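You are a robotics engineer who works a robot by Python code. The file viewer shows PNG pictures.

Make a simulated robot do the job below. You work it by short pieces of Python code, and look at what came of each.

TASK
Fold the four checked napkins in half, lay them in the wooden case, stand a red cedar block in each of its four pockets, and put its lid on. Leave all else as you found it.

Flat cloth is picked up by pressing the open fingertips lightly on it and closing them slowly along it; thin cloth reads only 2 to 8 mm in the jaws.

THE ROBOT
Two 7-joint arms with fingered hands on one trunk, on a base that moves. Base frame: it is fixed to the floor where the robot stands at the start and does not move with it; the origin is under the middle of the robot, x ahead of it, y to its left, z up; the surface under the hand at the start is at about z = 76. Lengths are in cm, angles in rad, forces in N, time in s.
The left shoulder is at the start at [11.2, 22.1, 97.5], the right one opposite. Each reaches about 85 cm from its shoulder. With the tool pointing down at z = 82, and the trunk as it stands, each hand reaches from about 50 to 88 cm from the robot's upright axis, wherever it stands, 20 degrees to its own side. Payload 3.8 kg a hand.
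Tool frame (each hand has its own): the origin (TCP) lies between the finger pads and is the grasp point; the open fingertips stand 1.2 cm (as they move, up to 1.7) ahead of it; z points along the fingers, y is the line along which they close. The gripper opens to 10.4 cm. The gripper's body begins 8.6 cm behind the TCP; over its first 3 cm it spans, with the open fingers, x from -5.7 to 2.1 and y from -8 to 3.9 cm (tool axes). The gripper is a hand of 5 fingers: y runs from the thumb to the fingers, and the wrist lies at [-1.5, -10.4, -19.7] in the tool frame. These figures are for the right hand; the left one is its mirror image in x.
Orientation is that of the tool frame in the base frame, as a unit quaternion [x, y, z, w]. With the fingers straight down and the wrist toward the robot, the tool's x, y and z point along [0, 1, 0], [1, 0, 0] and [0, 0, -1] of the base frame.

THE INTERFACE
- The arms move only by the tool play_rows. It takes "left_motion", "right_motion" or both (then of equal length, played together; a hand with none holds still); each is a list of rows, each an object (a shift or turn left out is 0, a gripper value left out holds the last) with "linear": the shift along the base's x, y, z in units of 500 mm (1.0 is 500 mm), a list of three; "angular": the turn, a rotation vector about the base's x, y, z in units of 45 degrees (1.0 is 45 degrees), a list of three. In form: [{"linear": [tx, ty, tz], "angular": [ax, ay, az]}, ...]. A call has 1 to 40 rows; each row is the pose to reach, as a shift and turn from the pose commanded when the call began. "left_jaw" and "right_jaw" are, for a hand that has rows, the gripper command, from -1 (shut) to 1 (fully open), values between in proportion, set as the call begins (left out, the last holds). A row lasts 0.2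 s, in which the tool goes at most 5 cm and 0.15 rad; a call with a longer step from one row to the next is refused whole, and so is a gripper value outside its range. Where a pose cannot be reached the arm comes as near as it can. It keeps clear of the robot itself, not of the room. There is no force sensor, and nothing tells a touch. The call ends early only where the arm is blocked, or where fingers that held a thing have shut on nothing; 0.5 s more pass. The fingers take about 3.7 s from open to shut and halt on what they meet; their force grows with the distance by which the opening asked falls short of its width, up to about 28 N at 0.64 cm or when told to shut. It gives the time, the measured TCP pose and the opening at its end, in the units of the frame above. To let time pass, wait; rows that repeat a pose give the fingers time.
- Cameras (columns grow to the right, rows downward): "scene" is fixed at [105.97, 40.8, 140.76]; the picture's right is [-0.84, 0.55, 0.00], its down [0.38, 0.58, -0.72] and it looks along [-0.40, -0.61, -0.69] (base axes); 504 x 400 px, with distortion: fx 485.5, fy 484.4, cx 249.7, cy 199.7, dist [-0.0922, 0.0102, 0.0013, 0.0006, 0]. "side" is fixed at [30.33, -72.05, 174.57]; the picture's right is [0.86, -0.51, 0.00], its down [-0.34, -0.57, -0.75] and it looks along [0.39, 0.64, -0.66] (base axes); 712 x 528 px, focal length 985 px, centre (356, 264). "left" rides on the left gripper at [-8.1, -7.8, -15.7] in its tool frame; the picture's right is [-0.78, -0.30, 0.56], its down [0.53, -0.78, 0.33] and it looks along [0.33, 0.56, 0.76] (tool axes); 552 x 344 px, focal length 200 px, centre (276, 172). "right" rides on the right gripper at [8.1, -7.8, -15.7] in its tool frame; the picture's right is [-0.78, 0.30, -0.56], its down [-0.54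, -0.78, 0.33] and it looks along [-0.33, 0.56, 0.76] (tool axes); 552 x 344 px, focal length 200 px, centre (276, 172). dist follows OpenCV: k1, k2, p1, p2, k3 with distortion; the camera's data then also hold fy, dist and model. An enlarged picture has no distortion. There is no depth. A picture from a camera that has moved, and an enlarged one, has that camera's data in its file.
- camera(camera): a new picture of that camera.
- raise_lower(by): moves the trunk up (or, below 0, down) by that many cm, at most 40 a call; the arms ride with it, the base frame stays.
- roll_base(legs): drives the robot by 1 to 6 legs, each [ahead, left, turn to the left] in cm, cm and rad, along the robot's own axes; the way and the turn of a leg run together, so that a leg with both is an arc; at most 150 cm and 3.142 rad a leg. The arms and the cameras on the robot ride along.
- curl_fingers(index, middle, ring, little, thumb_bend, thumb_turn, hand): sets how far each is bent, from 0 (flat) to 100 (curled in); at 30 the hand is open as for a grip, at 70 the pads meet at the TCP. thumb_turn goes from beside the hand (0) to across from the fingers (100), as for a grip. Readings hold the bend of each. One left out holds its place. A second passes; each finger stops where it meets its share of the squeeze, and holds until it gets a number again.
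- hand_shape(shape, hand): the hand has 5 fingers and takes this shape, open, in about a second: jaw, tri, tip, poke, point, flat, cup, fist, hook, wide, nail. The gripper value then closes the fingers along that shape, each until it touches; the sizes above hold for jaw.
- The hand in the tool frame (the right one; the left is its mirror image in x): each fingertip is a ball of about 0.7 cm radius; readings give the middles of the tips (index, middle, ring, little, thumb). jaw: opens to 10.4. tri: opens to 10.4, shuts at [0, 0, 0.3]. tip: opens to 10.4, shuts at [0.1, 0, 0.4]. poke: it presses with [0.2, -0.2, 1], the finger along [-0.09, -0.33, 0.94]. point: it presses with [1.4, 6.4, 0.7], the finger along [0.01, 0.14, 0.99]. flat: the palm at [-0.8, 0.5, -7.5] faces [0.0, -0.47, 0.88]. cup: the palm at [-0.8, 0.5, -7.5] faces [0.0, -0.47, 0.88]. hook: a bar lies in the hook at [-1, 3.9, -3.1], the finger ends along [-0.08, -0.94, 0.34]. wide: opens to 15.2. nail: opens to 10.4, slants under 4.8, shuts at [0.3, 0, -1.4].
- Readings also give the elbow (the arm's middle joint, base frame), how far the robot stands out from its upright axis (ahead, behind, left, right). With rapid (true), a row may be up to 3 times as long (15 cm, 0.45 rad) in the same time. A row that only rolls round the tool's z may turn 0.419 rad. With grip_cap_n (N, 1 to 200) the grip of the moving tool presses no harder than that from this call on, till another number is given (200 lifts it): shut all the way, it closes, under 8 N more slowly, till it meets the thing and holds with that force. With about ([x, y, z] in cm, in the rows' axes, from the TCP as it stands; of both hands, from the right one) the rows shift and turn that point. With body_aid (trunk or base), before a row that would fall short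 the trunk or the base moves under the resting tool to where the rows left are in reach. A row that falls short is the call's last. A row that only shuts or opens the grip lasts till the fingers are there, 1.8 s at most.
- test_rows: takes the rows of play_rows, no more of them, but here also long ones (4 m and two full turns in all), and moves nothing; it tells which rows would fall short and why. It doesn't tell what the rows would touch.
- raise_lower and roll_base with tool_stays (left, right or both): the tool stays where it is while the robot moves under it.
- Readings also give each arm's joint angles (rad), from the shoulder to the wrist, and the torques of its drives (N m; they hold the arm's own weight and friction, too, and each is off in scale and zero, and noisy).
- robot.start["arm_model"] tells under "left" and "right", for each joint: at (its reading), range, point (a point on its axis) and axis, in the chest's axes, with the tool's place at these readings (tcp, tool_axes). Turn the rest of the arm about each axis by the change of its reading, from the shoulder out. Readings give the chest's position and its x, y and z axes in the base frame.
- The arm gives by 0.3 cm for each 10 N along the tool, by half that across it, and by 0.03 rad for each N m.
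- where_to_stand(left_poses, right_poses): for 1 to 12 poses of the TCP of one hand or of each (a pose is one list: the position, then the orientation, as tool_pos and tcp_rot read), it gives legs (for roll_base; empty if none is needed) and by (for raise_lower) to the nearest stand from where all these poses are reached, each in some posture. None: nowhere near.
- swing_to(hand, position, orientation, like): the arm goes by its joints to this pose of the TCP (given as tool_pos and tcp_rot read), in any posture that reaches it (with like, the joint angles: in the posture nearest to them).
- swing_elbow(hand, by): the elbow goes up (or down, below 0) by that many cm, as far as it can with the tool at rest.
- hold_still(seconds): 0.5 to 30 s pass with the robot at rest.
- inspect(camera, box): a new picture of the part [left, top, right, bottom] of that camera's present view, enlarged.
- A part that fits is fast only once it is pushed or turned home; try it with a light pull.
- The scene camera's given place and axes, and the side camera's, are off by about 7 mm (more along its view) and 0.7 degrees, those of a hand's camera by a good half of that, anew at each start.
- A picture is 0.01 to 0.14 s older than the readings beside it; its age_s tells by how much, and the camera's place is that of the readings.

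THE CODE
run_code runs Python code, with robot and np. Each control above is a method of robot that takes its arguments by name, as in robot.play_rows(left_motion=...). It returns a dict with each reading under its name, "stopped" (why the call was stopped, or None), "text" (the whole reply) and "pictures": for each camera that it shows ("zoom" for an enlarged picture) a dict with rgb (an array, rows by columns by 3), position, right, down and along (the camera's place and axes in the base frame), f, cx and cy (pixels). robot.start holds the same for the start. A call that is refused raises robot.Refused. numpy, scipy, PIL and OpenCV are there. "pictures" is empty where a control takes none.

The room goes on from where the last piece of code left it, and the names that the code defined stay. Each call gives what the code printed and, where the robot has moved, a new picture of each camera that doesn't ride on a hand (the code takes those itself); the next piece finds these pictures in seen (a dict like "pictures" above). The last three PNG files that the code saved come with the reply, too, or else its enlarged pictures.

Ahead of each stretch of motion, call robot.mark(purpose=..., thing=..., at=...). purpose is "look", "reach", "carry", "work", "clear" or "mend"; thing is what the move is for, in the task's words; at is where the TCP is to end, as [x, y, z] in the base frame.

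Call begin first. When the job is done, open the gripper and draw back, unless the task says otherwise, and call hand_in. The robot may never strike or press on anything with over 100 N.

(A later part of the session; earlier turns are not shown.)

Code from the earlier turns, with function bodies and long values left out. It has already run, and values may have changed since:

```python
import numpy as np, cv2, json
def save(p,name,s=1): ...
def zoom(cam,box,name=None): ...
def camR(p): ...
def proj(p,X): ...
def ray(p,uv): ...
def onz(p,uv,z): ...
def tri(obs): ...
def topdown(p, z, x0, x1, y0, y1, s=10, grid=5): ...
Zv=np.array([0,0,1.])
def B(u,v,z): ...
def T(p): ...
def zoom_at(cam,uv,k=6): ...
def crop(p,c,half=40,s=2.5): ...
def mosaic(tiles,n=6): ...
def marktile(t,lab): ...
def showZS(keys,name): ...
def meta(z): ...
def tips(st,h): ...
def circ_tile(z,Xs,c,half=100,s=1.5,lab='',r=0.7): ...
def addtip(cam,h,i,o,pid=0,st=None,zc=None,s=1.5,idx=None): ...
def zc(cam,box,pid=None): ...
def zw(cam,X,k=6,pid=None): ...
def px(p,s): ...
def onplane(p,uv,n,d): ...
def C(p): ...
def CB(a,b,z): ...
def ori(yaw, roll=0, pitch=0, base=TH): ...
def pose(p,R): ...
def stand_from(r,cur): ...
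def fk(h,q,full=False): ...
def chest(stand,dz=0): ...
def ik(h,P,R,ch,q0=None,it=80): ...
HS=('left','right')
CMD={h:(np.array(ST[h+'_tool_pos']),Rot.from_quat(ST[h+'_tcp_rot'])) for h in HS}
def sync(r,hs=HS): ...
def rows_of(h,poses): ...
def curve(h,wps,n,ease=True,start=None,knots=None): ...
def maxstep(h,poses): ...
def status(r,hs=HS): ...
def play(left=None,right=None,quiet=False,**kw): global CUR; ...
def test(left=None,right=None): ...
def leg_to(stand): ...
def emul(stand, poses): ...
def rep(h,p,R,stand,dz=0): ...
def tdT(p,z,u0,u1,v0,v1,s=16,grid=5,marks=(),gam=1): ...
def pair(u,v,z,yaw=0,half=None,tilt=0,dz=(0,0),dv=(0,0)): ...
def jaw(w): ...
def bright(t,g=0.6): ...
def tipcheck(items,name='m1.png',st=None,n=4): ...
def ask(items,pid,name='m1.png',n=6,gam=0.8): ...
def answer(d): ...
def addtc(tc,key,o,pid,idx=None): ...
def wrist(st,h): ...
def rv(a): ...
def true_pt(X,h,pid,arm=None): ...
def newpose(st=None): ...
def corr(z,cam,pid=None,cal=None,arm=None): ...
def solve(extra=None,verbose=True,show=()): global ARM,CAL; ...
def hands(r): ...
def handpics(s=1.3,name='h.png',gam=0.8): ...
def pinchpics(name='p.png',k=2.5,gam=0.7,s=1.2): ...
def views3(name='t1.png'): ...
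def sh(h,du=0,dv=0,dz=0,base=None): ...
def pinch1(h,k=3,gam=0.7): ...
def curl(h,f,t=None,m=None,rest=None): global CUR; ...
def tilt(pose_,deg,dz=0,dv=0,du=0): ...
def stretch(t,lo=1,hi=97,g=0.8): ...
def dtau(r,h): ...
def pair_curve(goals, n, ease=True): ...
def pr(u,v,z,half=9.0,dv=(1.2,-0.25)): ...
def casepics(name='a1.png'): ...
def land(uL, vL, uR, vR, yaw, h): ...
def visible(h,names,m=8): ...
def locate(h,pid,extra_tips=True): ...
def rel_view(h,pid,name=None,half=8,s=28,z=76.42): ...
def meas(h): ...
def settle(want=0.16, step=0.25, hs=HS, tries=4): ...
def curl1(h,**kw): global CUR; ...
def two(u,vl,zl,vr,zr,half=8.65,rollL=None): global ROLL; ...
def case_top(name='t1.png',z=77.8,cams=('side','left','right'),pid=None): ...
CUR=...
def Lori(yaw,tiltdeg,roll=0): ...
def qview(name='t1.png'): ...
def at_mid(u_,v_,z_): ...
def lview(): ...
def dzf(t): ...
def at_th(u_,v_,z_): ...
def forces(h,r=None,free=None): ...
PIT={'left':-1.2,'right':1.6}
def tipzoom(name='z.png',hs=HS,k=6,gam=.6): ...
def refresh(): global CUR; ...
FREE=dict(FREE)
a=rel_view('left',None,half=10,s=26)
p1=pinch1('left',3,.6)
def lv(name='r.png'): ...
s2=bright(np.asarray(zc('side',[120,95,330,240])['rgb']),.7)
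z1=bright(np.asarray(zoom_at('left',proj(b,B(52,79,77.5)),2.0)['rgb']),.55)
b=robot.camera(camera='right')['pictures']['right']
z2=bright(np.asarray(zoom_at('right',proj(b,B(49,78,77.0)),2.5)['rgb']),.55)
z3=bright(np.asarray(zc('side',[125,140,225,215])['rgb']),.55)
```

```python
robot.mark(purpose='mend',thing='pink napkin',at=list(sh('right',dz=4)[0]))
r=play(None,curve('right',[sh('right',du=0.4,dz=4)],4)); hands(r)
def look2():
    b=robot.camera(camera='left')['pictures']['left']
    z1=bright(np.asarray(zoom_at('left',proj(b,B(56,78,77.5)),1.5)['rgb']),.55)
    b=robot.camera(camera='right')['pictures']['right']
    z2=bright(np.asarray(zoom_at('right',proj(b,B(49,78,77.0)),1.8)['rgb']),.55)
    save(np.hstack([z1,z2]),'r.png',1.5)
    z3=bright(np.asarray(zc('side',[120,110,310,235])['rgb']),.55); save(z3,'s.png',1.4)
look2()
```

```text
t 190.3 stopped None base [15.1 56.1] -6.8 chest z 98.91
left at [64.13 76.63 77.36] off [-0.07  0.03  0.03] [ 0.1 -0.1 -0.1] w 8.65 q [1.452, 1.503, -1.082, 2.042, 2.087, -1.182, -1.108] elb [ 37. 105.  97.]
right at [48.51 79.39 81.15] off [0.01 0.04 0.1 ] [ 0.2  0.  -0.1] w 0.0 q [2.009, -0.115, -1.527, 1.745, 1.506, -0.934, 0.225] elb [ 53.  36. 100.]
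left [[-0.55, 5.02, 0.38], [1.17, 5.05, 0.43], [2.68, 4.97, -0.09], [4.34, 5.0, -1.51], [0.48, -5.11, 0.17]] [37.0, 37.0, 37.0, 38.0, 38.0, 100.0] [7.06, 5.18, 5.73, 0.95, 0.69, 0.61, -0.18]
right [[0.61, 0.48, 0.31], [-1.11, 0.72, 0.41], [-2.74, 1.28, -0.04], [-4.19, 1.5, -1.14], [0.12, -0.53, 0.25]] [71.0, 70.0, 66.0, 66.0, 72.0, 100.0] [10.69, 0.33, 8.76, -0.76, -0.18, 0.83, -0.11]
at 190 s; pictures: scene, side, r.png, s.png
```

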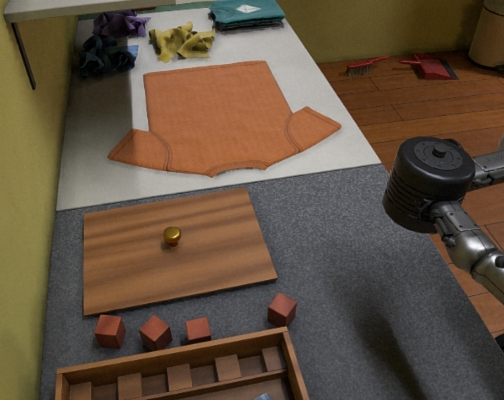

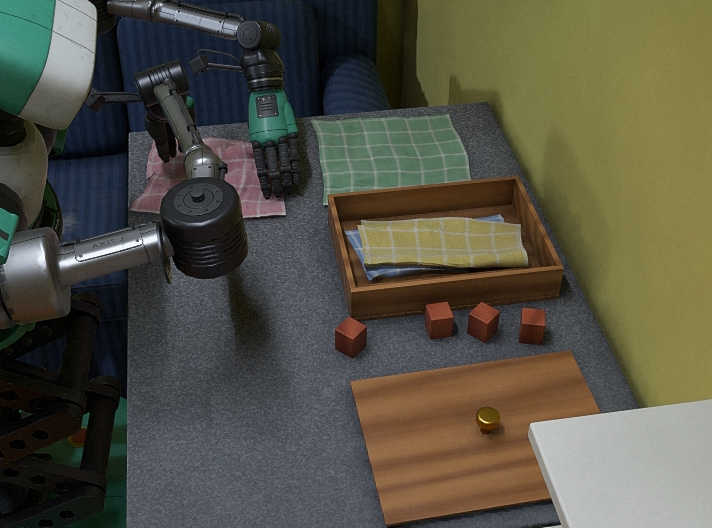

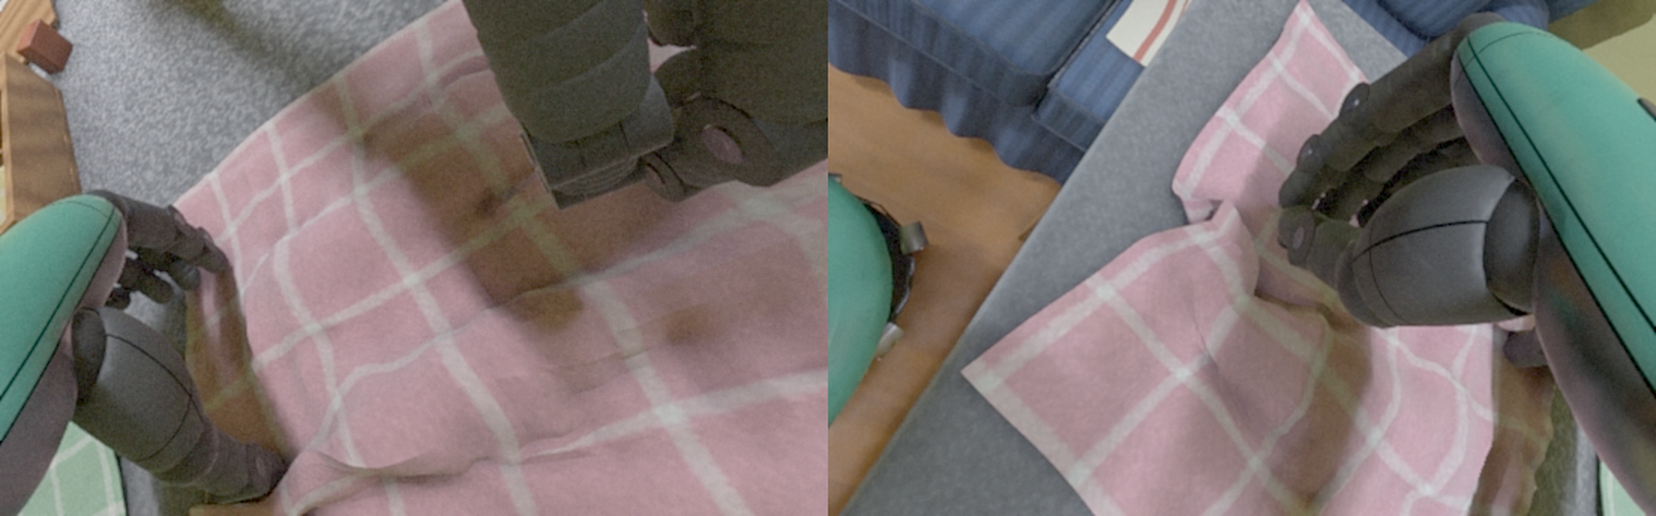

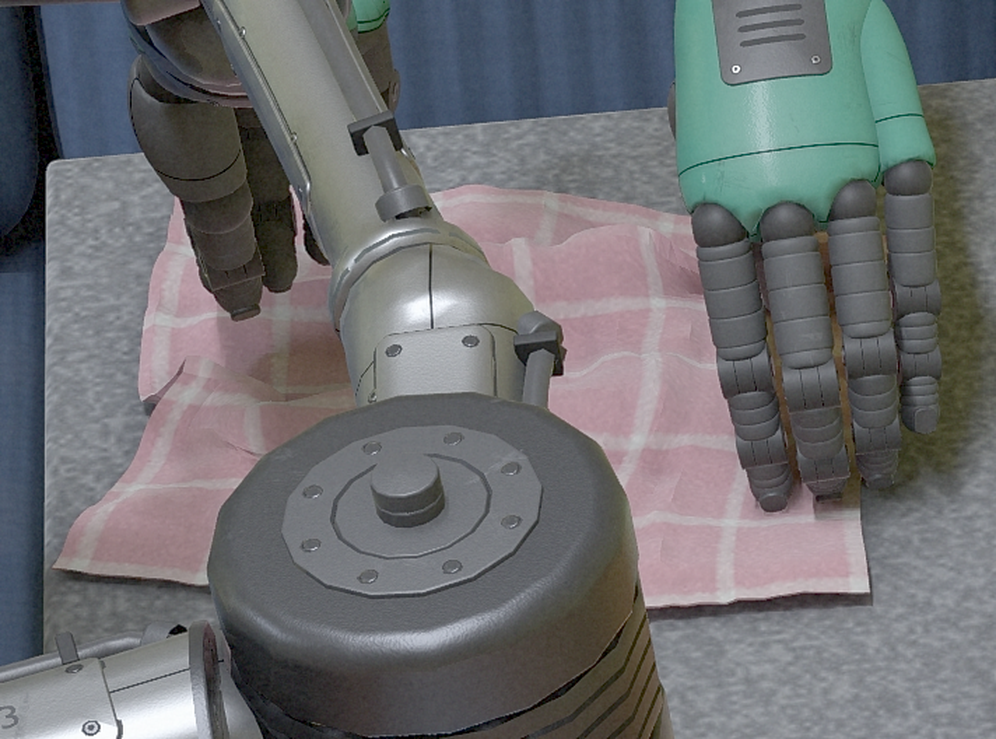

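```python
def map2(u0=40,u1=72,v0=62,v1=94,s=24,name='r.png',z=76.42,pidR=None):
    ims=[]
    for h,pid_ in (('left',None),('right',pidR)):
        b=corr(robot.camera(camera=h)['pictures'][h],h,pid_)
        X=T(true_pt(tips(CUR,h),h,pid_))
        ims.append(tdT(b,z,u0,u1,v0,v1,s,grid=2,gam=.6,marks=[X[0],X[1],X[4]]))
    save(np.hstack(ims),name)
map2()
b=robot.camera(camera='right')['pictures']['right']
z2=bright(np.asarray(zoom_at('right',proj(b,B(46.5,78,77.0)),4)['rgb']),.55); save(z2,'s.png',1.6)
```

```text
at 190 s; pictures: r.png, s.png
```

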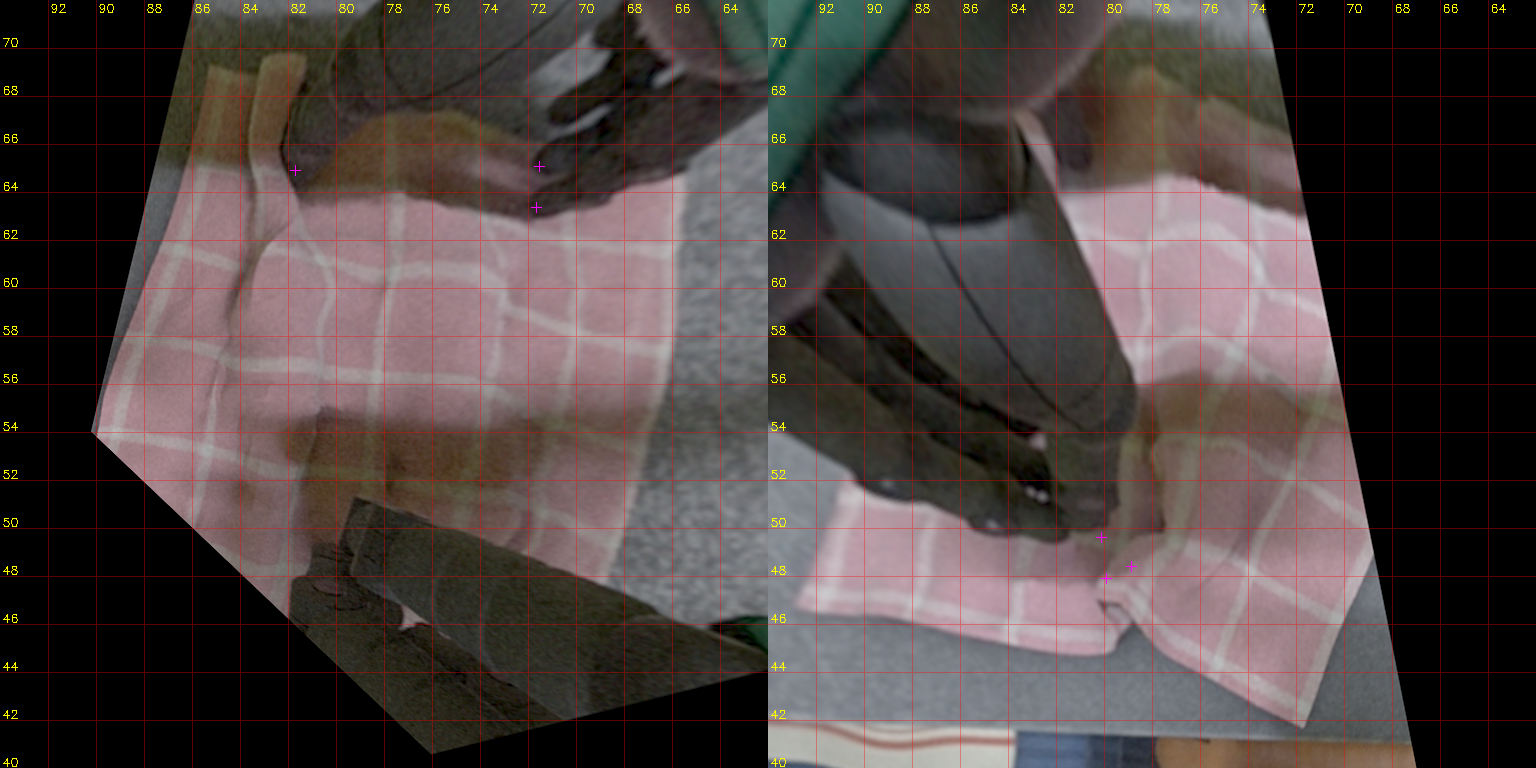

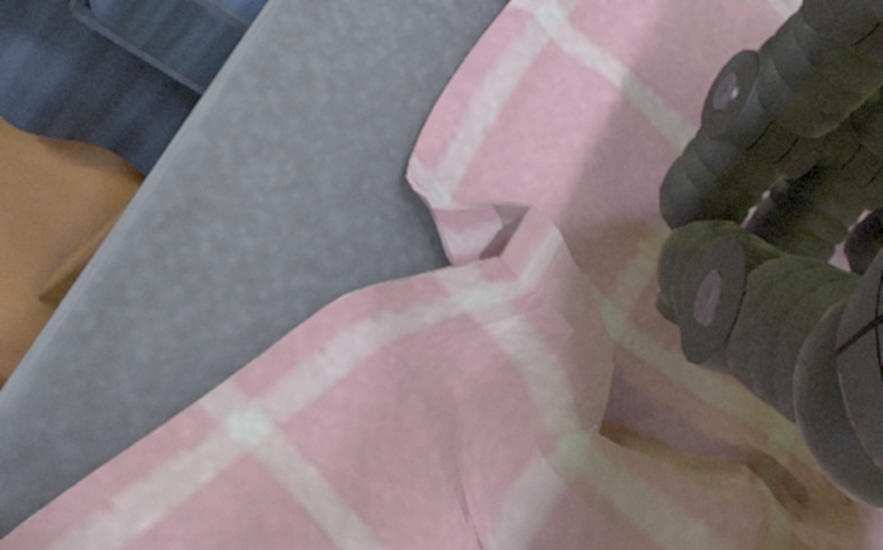

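```python
PIT['right']=0.8
gr=pair(56.4,0,0,0,half=8.3)['right'][1]
goal=(B(47.7,78.1,77.1),gr)
robot.mark(purpose='mend',thing='pink napkin',at=list(goal[0]))
r=play(None,curve('right',[(B(47.8,78.2,79.6),gr)],5),right_jaw=jaw(4.5),quiet=True); hands(r)
FREE=dict(FREE); FREE['right_joint torques']=CUR['right_joint torques']
r=play(None,curve('right',[goal],4),quiet=True); forces('right'); print(np.round(T(tips(CUR,'right')),2).tolist())
def rv_(name='r.png',pid_=None,h='right',k=2.2):
    a=rel_view(h,pid_,half=10,s=22); p1=pinch1(h,k,.6)
    save(np.hstack([a,cv2.resize(p1,(int(p1.shape[1]*a.shape[0]/p1.shape[0]),a.shape[0]))]),name,1.2)
rv_()
```

```text
left [[-0.55, 5.02, 0.38], [1.17, 5.05, 0.43], [2.68, 4.97, -0.09], [4.18, 4.98, -1.51], [0.48, -5.11, 0.17]] [37.0, 37.0, 37.0, 38.0, 38.0, 100.0] [7.26, 4.77, 5.67, 1.01, 0.57, 0.58, -0.17]
right [[0.64, 2.91, 0.39], [-1.13, 2.91, 0.37], [-2.68, 2.97, -0.01], [-4.25, 3.03, -1.24], [-0.06, -3.08, 0.34]] [53.0, 53.0, 53.0, 53.0, 53.0, 100.0] [10.79, 0.9, 8.6, -0.12, -0.26, 0.82, -0.02]
   right thumb/fingers N [0.7 1.6] dt [-0.35 -0.65 -1.1   0.09  0.02 -0.27 -0.03] res [ 0.09 -0.62 -0.01  0.07 -0.01 -0.   -0.01] off z 0.16 tips z [76.92 76.94 76.87]
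[[47.1, 81.1, 76.92], [48.87, 81.09, 76.94], [50.42, 81.14, 77.32], [51.99, 81.18, 78.54], [47.79, 75.1, 76.87]]
at 193 s; pictures: scene, side, r.png
```

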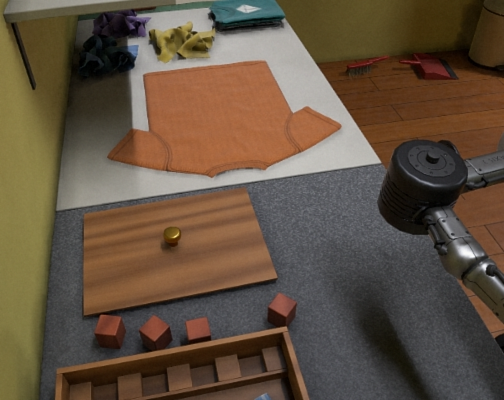

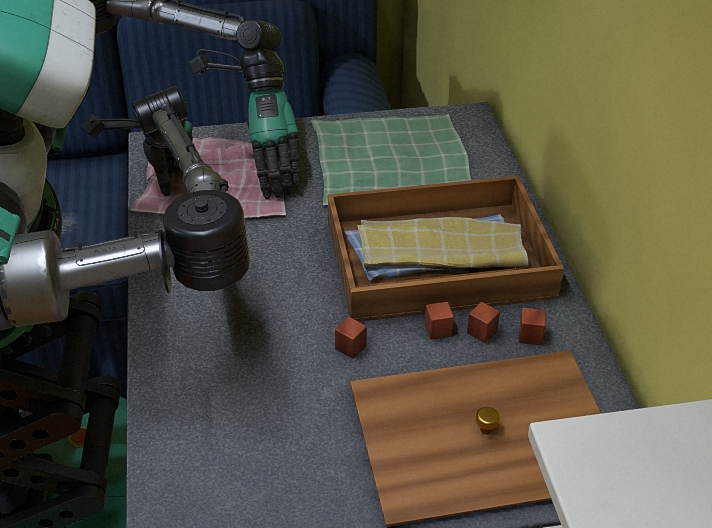

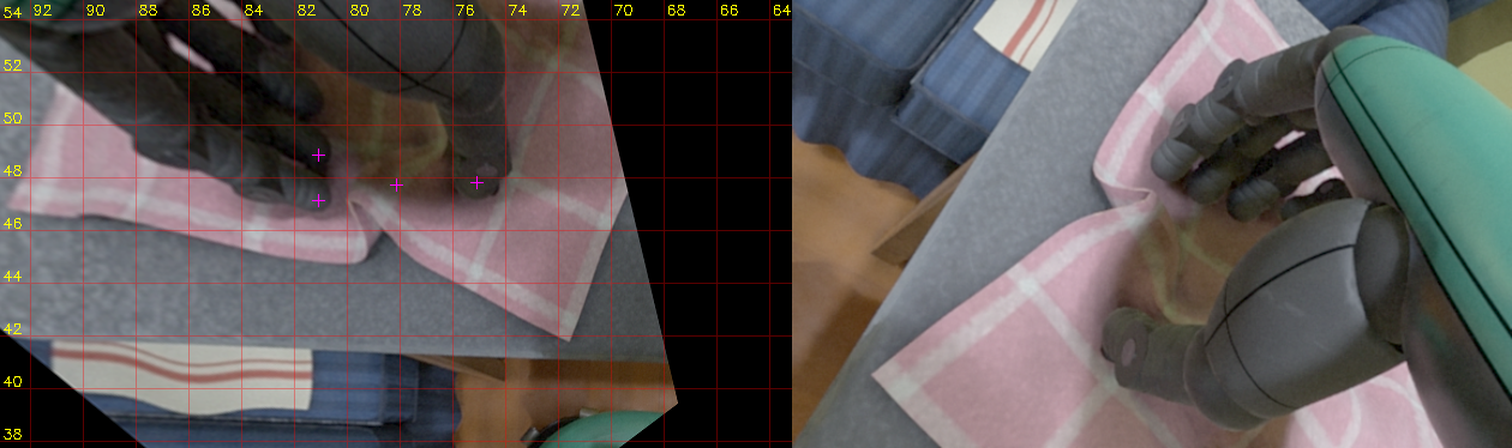

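```python
r=curl1('right',thumb_bend=31); forces('right'); print(np.round(T(tips(CUR,'right')),2).tolist()); rv_()
```

```text
curl right {'thumb_bend': 31} t 193.8 None off [0.01 0.08 0.14] w 7.22 [[0.61, 3.0, 0.38], [-1.15, 2.98, 0.42], [-2.68, 2.97, -0.01], [-4.25, 3.03, -1.24], [-0.45, -5.69, 0.2]] [53.0, 53.0, 53.0, 53.0, 33.0, 100.0]
   right thumb/fingers N [-0.8  2.9] dt [-0.45  0.17 -1.05  0.06 -0.05 -0.38 -0.09] res [-0.06  0.2   0.07  0.04 -0.1  -0.02 -0.07] off z 0.14 tips z [76.91 76.87 76.95]
[[47.11, 81.19, 76.91], [48.87, 81.16, 76.87], [50.4, 81.14, 77.3], [51.97, 81.18, 78.52], [48.15, 72.49, 76.95]]
at 194 s; pictures: scene, side, r.png
```

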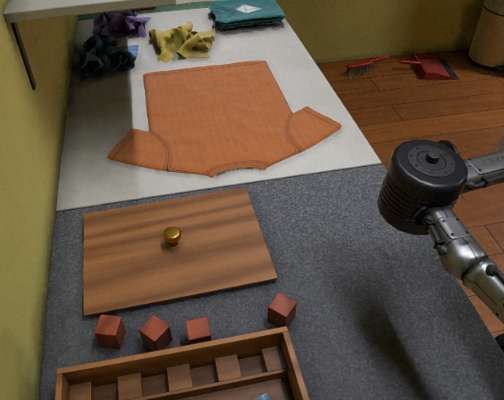

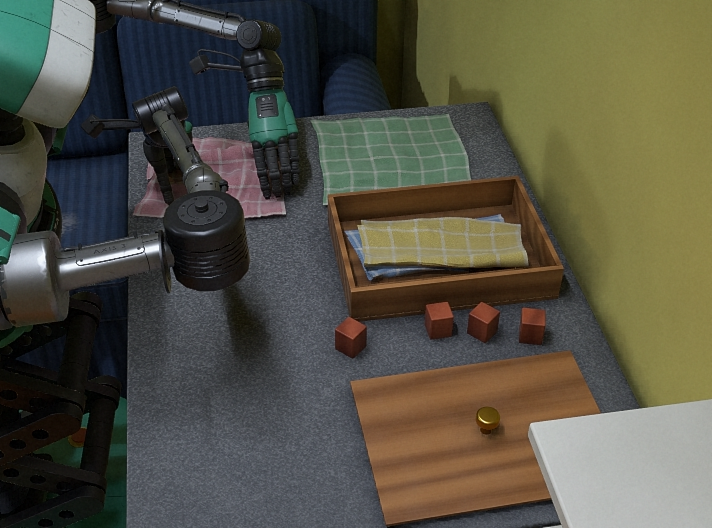

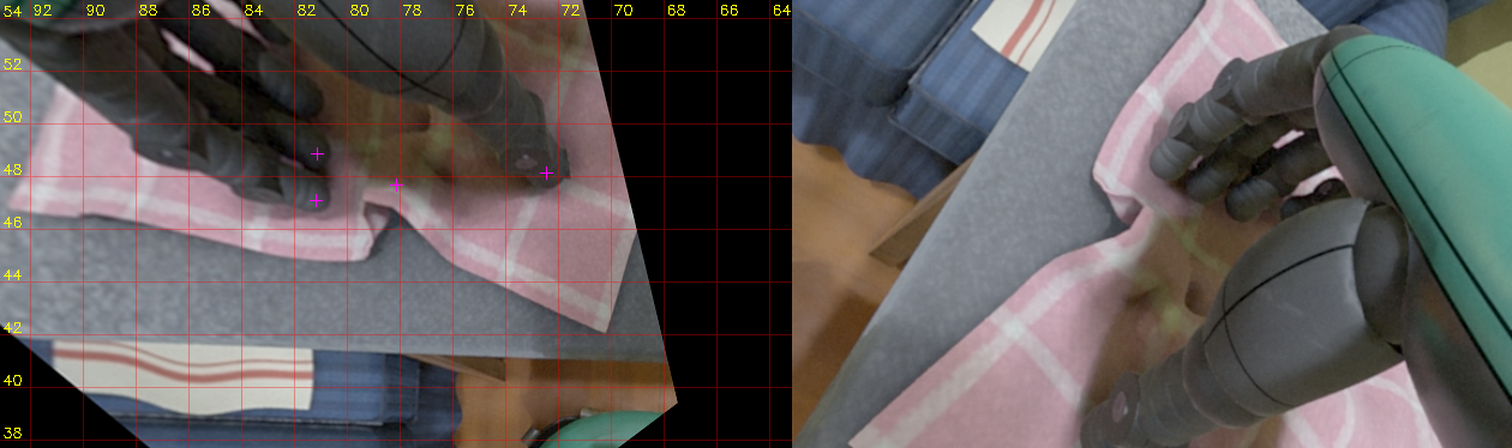

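```python
b=robot.camera(camera='right')['pictures']['right']
zz=corr(zoom_at('right',proj(b,B(48,78,76.8)),3.2),'right')
im=np.asarray(zz['rgb']).astype(float); 
X=T(tips(CUR,'right'))
a=tdT(zz,76.42,42,55,70,86,45,grid=1,gam=.45,marks=[X[0],X[1],X[4]])
p=bright(im,.45)
save(np.hstack([a,cv2.resize(p,(int(p.shape[1]*a.shape[0]/p.shape[0]),a.shape[0]))]),'r.png')
z3=bright(np.asarray(zc('side',[125,150,215,220])['rgb']),.55); save(z3,'s.png',1.2)
```

```text
at 194 s; pictures: r.png, s.png
```

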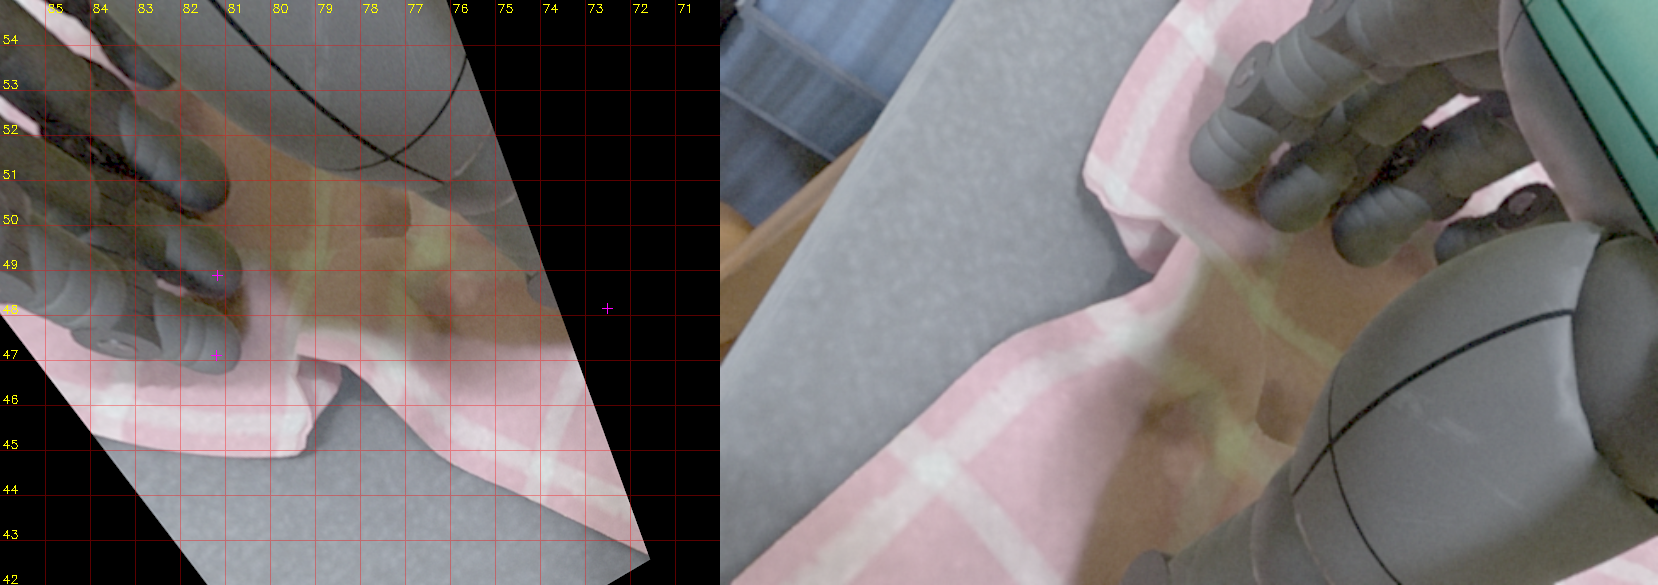

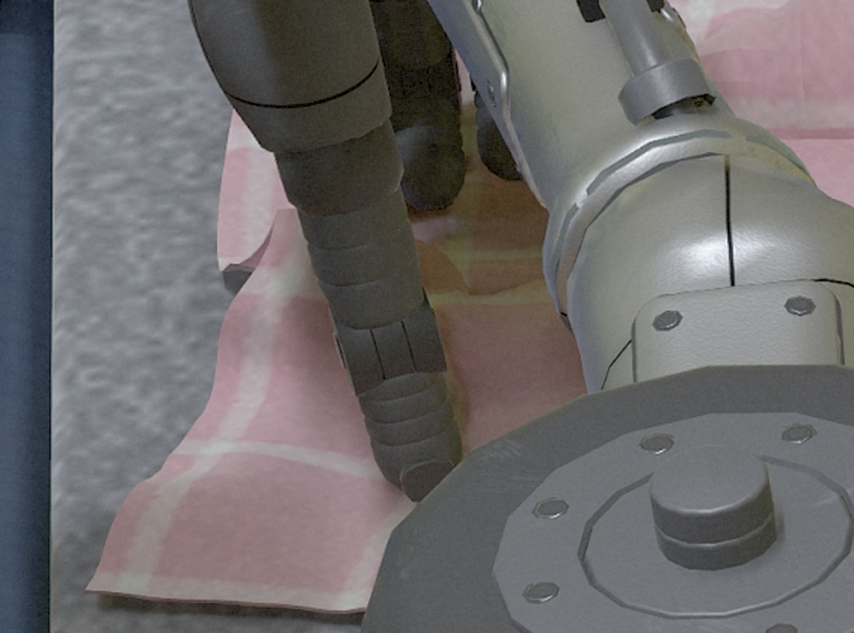

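```python
p0=tilt(CMD['right'],1.3,dz=-0.08)
r=play(None,[p0],quiet=True); forces('right')
rows=[(p0[0]+B(0.03*i,-0.32*i,0),p0[1]) for i in range(1,9)]
r=play(None,rows,right_jaw=jaw(9.3)); forces('right'); hands(r); print(np.round(T(tips(CUR,'right')),2).tolist()); rv_()
```

```text
right thumb/fingers N [0.9 1.3] dt [-0.48 -0.68 -1.04  0.3   0.11 -0.21  0.  ] res [-0.06 -0.66 -0.02  0.28  0.09  0.02  0.02] off z 0.13 tips z [76.85 76.93 76.73]
t 196.3 stopped None base [15.1 56.1] -6.8 chest z 99.07
left at [64.13 76.65 77.36] off [-0.07  0.05  0.03] [ 0.1 -0.1 -0.1] w 8.65 q [1.447, 1.499, -1.086, 2.039, 2.086, -1.178, -1.112] elb [ 37. 105.  97.]
right at [47.95 75.62 77.16] off [0.01 0.08 0.14] [-0.3 -0.1 -0.2] w 9.36 q [1.958, 0.014, -1.614, 1.901, 1.405, -0.862, 0.269] elb [53. 32. 98.]
   right thumb/fingers N [-3.   4.9] dt [ 0.4  -0.46 -1.42 -0.31  0.05 -0.62 -0.12] res [ 0.72 -0.43 -0.14 -0.33 -0.07 -0.   -0.11] off z 0.14 tips z [76.9  76.96 76.73]
left [[-0.55, 5.02, 0.38], [1.17, 5.05, 0.43], [2.68, 4.97, -0.09], [4.18, 4.98, -1.51], [0.48, -5.11, 0.17]] [37.0, 37.0, 37.0, 38.0, 39.0, 100.0] [7.01, 4.95, 5.57, 1.16, 0.64, 0.54, -0.15]
right [[0.59, 5.24, 0.42], [-1.02, 5.42, 0.37], [-2.73, 5.39, -0.03], [-4.18, 5.01, -1.45], [0.08, -5.77, 0.25]] [35.0, 34.0, 34.0, 37.0, 33.0, 97.0] [11.19, 0.44, 7.18, -0.43, -0.21, 0.2, -0.14]
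[[47.39, 80.88, 76.9], [49.0, 81.05, 76.96], [50.7, 81.0, 77.36], [52.15, 80.57, 78.77], [47.85, 69.86, 76.73]]
at 196 s; pictures: scene, side, r.png
```

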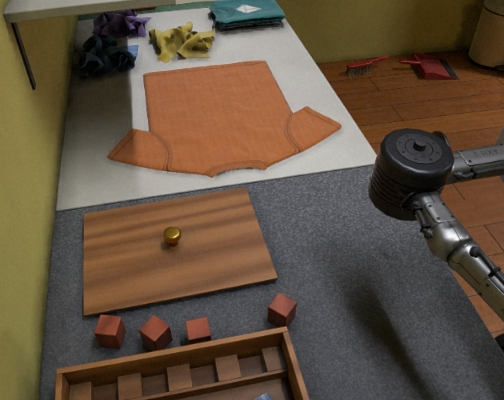

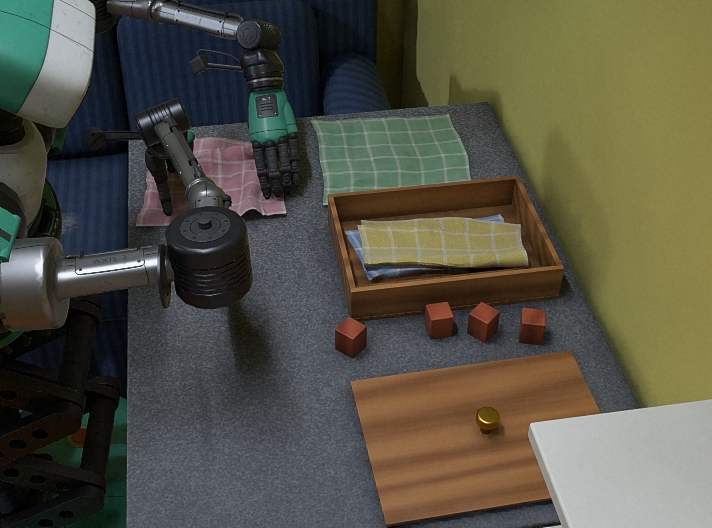

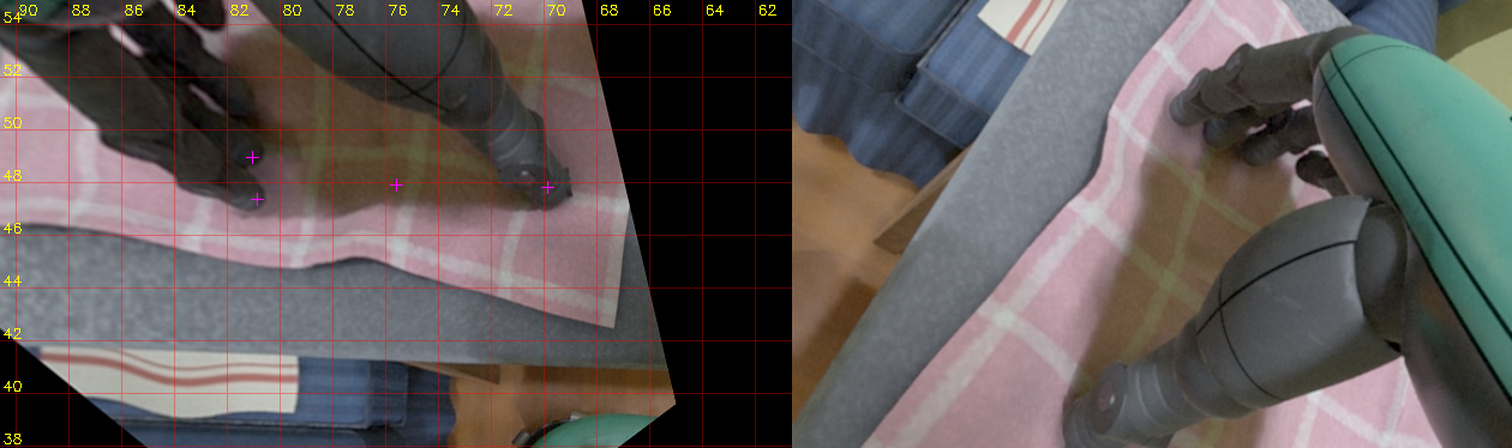

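```python
PIT={'left':-0.2,'right':0.3}
gl=pair(56,0,0,-7,half=8)['left'][1]; gr=pair(56,0,0,-6,half=8)['right'][1]
GL=(B(63.9,77.9,77.36),gl); GR=(B(48.4,79.2,77.08),gr)
robot.mark(purpose='mend',thing='pink napkin',at=list(GL[0]))
r=play([sh('left',dz=.9),sh('left',dz=1.5)],[sh('right',dz=.9),sh('right',dz=1.5)],quiet=True)
r=play(curve('left',[(GL[0]+1.4*Zv,gl)],6),curve('right',[(GR[0]+1.4*Zv,gr)],6),left_jaw=jaw(4.9),right_jaw=jaw(4.9)); hands(r)
FREE=CUR
for h in HS: print(np.round(T(tips(CUR,h)),2).tolist())
a=rel_view('left',None,half=7,s=34); b=rel_view('right',None,half=7,s=34); save(np.hstack([a,b]),'r.png',1.1); pinchpics()
```

```text
t 199.0 stopped None base [15.1 56.1] -6.8 chest z 98.96
left at [63.83 77.92 78.68] off [-0.07  0.02 -0.08] [-0.3 -0.2  0.1] w 4.85 q [1.464, 1.51, -1.056, 2.014, 2.126, -1.267, -1.178] elb [ 37. 105.  97.]
right at [48.42 79.3  78.56] off [0.02 0.1  0.08] [0.  0.1 0. ] w 4.85 q [2.016, -0.127, -1.595, 1.773, 1.398, -0.909, 0.405] elb [ 53.  36. 100.]
left [[-0.56, 3.24, 0.39], [1.2, 3.15, 0.49], [2.7, 3.17, -0.03], [4.18, 3.41, -1.22], [0.01, -3.19, 0.37]] [51.0, 51.0, 51.0, 51.0, 51.0, 100.0] [7.99, 4.99, 6.61, 1.18, 0.86, 0.59, -0.09]
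right [[0.66, 3.05, 0.36], [-1.06, 3.12, 0.46], [-2.64, 3.2, 0.01], [-4.31, 3.42, -1.19], [0.02, -3.17, 0.3]] [51.0, 51.0, 51.0, 51.0, 51.0, 100.0] [10.47, 1.24, 8.77, -0.31, -0.36, 0.81, -0.05]
[[62.92, 74.76, 78.28], [64.68, 74.64, 78.31], [66.12, 74.45, 78.94], [67.47, 74.05, 80.24], [64.26, 81.08, 78.28]]
[[48.09, 82.41, 78.22], [49.8, 82.3, 78.12], [51.38, 82.21, 78.57], [53.07, 82.25, 79.76], [48.07, 76.15, 78.24]]
at 199 s; pictures: scene, side, r.png, p.png
```

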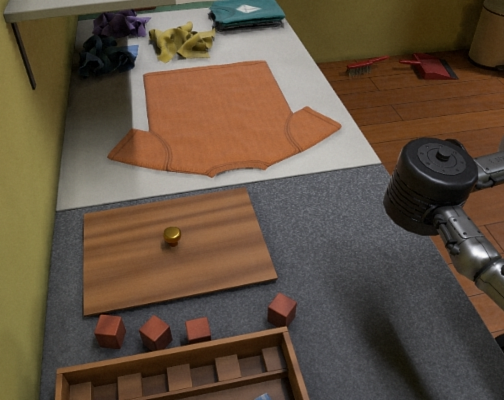

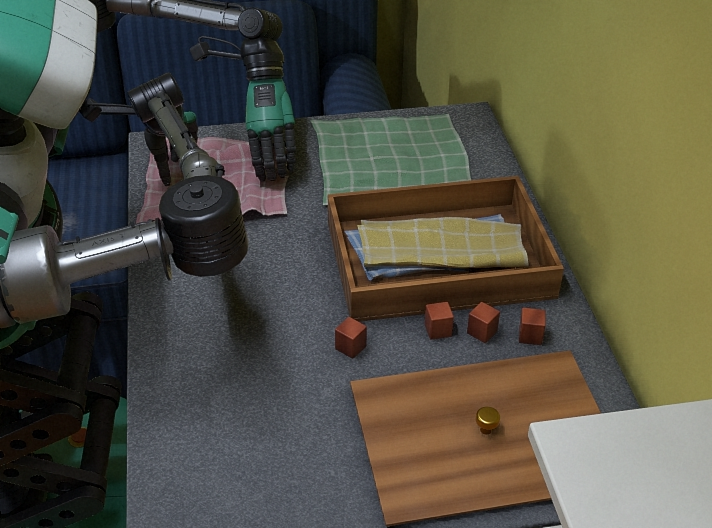

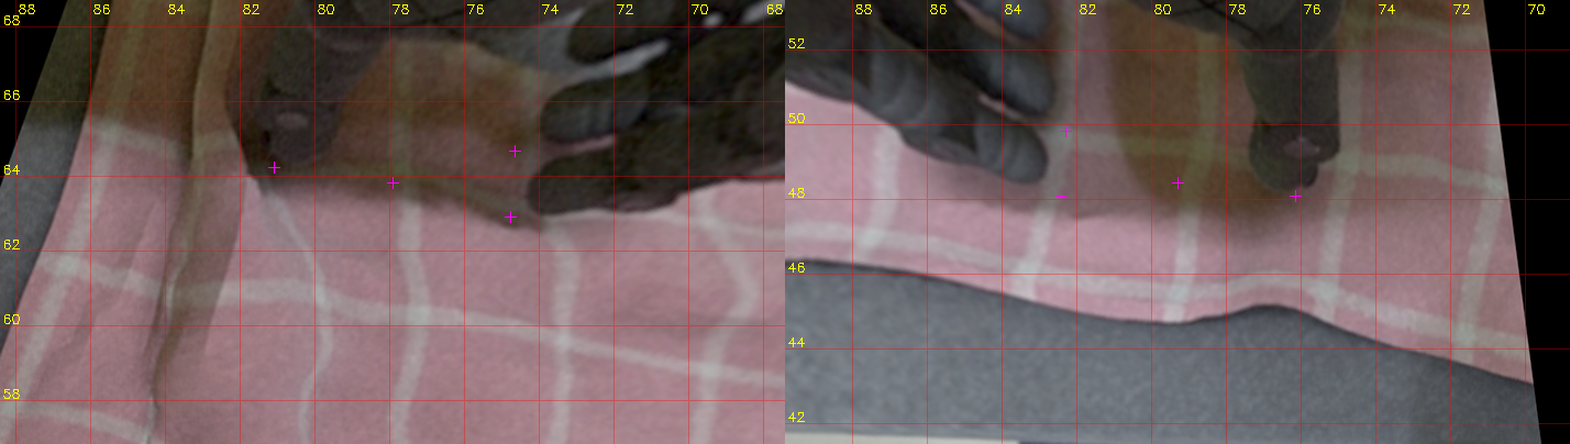

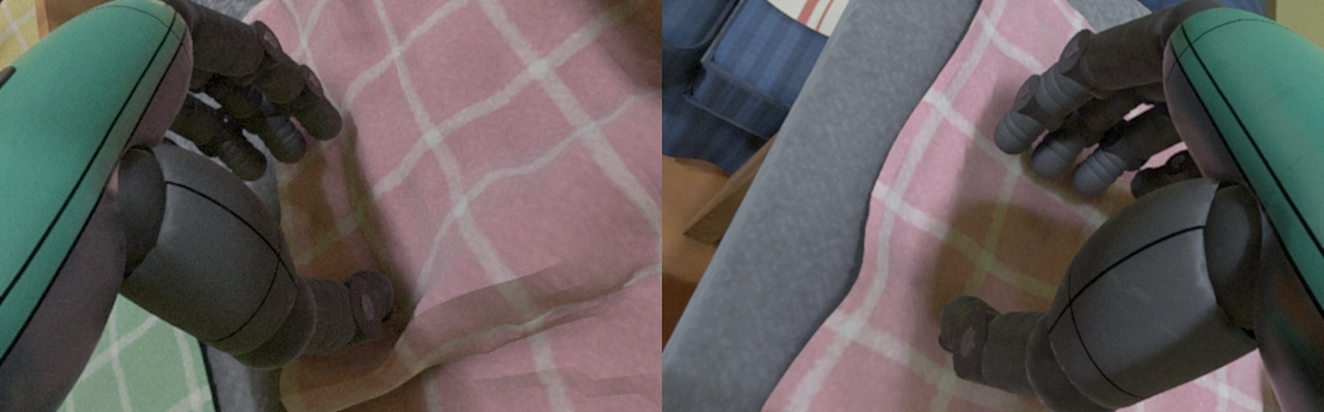

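```python
r=play(curve('left',[GL],3),curve('right',[GR],3),quiet=True)
for h in HS: forces(h)
hands(r)
```

```text
left thumb/fingers N [-1.5  6.2] dt [-1.31 -0.4  -1.79 -0.26 -0.67 -0.28 -0.05] res [ 0.35 -0.39 -0.14 -0.22 -0.03  0.03 -0.02] off z 0.14 tips z [77.13 77.13 77.1 ]
   right thumb/fingers N [-2.7  4.1] dt [-0.02 -0.72 -0.99  0.71  0.16 -0.31  0.02] res [ 0.27 -0.7  -0.11  0.69  0.05  0.03  0.03] off z 0.14 tips z [76.77 76.78 76.9 ]
left [[-0.51, 3.12, 0.37], [1.2, 3.15, 0.49], [2.7, 3.17, -0.03], [4.18, 3.41, -1.22], [0.01, -3.19, 0.37]] [51.0, 51.0, 51.0, 51.0, 50.0, 100.0] [6.68, 4.59, 4.82, 0.92, 0.19, 0.31, -0.14]
right [[0.47, 3.3, 0.47], [-1.06, 3.12, 0.46], [-2.64, 3.2, 0.01], [-4.31, 3.42, -1.19], [0.02, -3.17, 0.3]] [51.0, 51.0, 51.0, 51.0, 51.0, 100.0] [10.45, 0.52, 7.78, 0.4, -0.2, 0.5, -0.03]
at 200 s; pictures: scene, side
```

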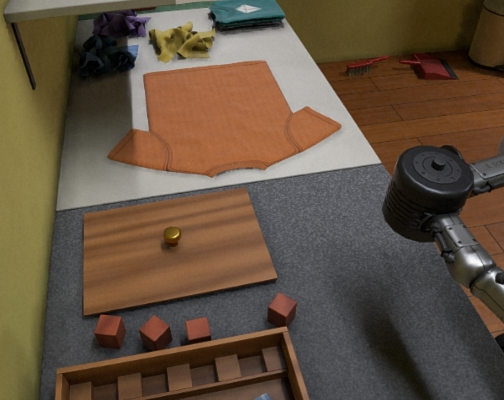

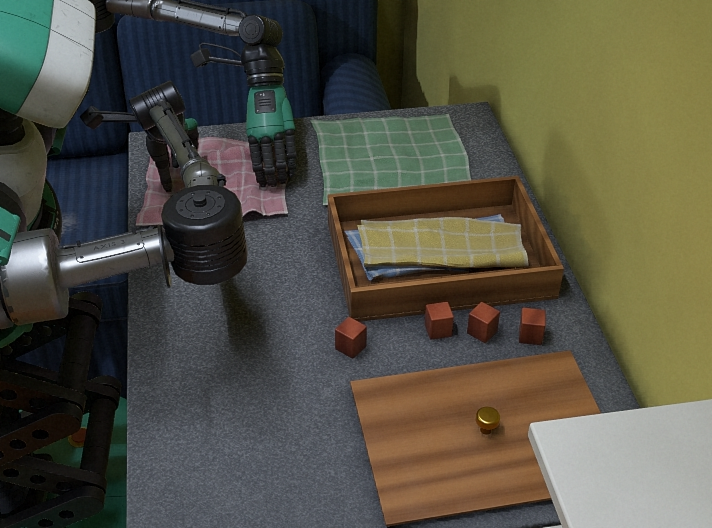

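```python
r=play(None,[tilt(CMD['right'],0.4,dz=-0.1)],quiet=True); forces('right')
r=curl1('left',thumb_bend=66); forces('left')
r=curl1('right',thumb_bend=66); forces('right')
def both(name='r.png'):
    a=rel_view('left',None,half=7,s=30); b=rel_view('right',None,half=7,s=30); top=np.hstack([a,b])
    bot=np.hstack([pinch1(h,3.2,.55) for h in HS]); bot=cv2.resize(bot,(top.shape[1],int(bot.shape[0]*top.shape[1]/bot.shape[1])))
    save(np.vstack([top,bot]),name,1.2)
both()
```

```text
right thumb/fingers N [0.4 2.5] dt [-0.61 -1.09 -1.59  0.93  0.33 -0.24  0.06] res [-0.04 -1.05 -0.17  0.9   0.24  0.12  0.08] off z 0.22 tips z [76.83 76.78 76.86]
curl left {'thumb_bend': 66} t 201.6 None off [0.01 0.14 0.26] w 3.47 [[-0.64, 3.21, 0.38], [1.2, 3.15, 0.49], [2.7, 3.17, -0.03], [4.18, 3.41, -1.22], [-0.09, -1.78, 0.48]] [51.0, 51.0, 51.0, 51.0, 65.0, 100.0]
   left thumb/fingers N [ 25.9 -16.8] dt [-3.07 -1.86 -2.94  0.99 -0.02  0.06 -0.05] res [ 0.06 -1.15  0.09  1.06 -0.03 -0.   -0.01] off z 0.26 tips z [77.19 77.22 77.13]
curl right {'thumb_bend': 66} t 203.0 None off [0.02 0.11 0.25] w 2.53 [[0.64, 3.03, 0.44], [-1.06, 3.12, 0.46], [-2.64, 3.2, 0.01], [-4.31, 3.42, -1.19], [0.23, -0.95, 0.35]] [52.0, 51.0, 51.0, 51.0, 67.0, 100.0]
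   right thumb/fingers N [3.8 0.7] dt [-0.78 -0.73 -2.07  0.54  0.09 -0.43 -0.03] res [ 0.07 -0.68 -0.03  0.5   0.02  0.01  0.02] off z 0.25 tips z [76.83 76.82 76.87]
at 203 s; pictures: scene, side, r.png
```

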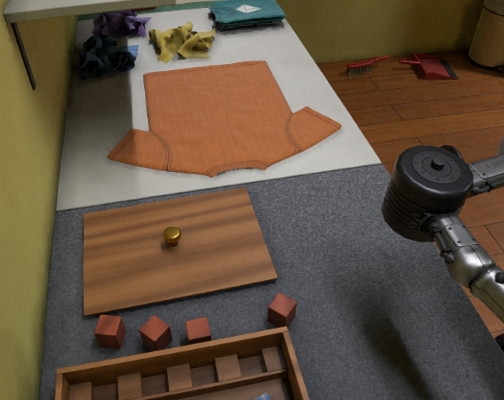

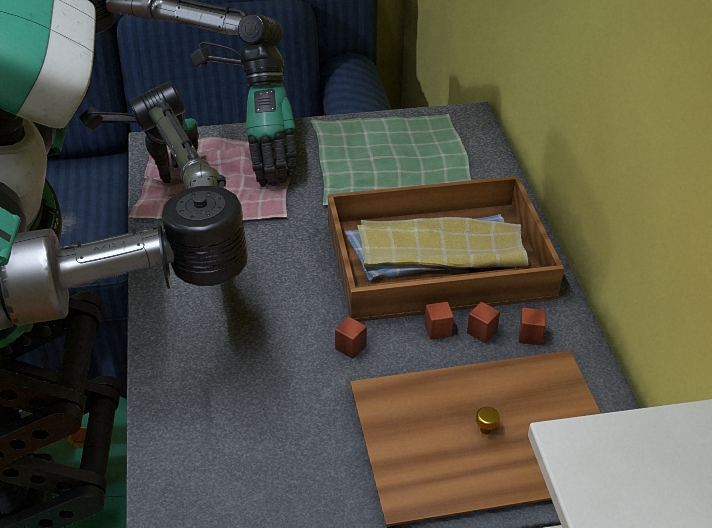

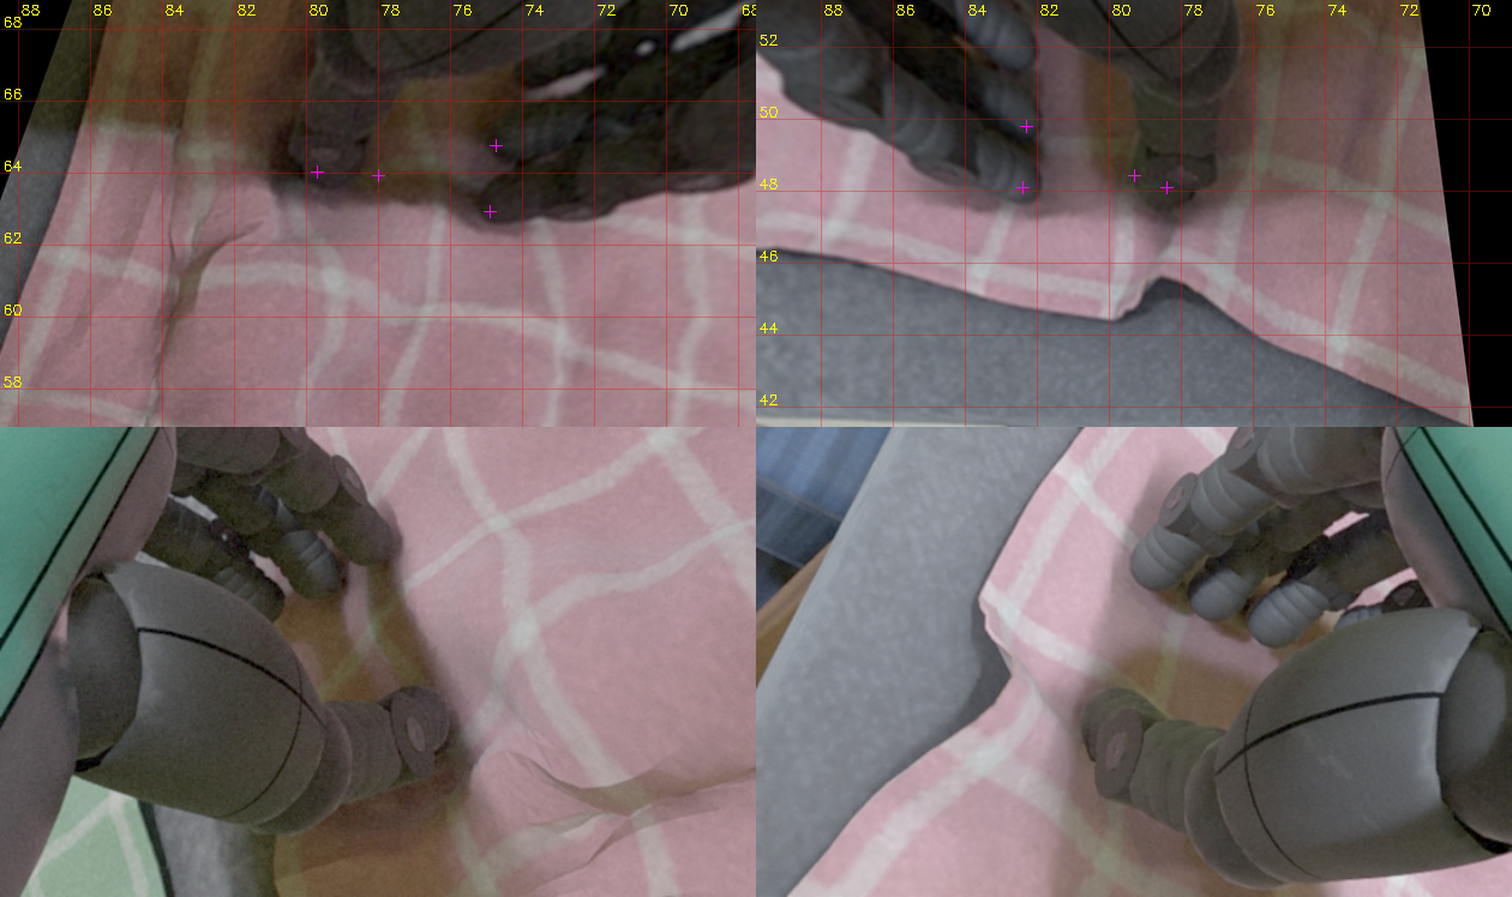

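```python
r=curl1('right',index=65,middle=65,ring=63,little=63); forces('right')
both()
```

```text
curl right {'index': 65, 'middle': 65, 'ring': 63, 'little': 63} t 204.2 None off [0.01 0.11 0.24] w 0.67 [[0.63, 0.92, 0.35], [-1.12, 1.42, 0.34], [-2.79, 1.59, 0.16], [-4.35, 1.93, -1.14], [0.28, -1.23, 0.28]] [70.0, 65.0, 63.0, 63.0, 65.0, 100.0]
   right thumb/fingers N [-14.1  17.3] dt [ 0.2  -1.36 -1.98  0.02  0.27 -0.66 -0.11] res [ 0.9  -1.31 -0.12 -0.02  0.01 -0.01 -0.13] off z 0.24 tips z [76.88 76.89 76.93]
at 204 s; pictures: scene, side, r.png
```

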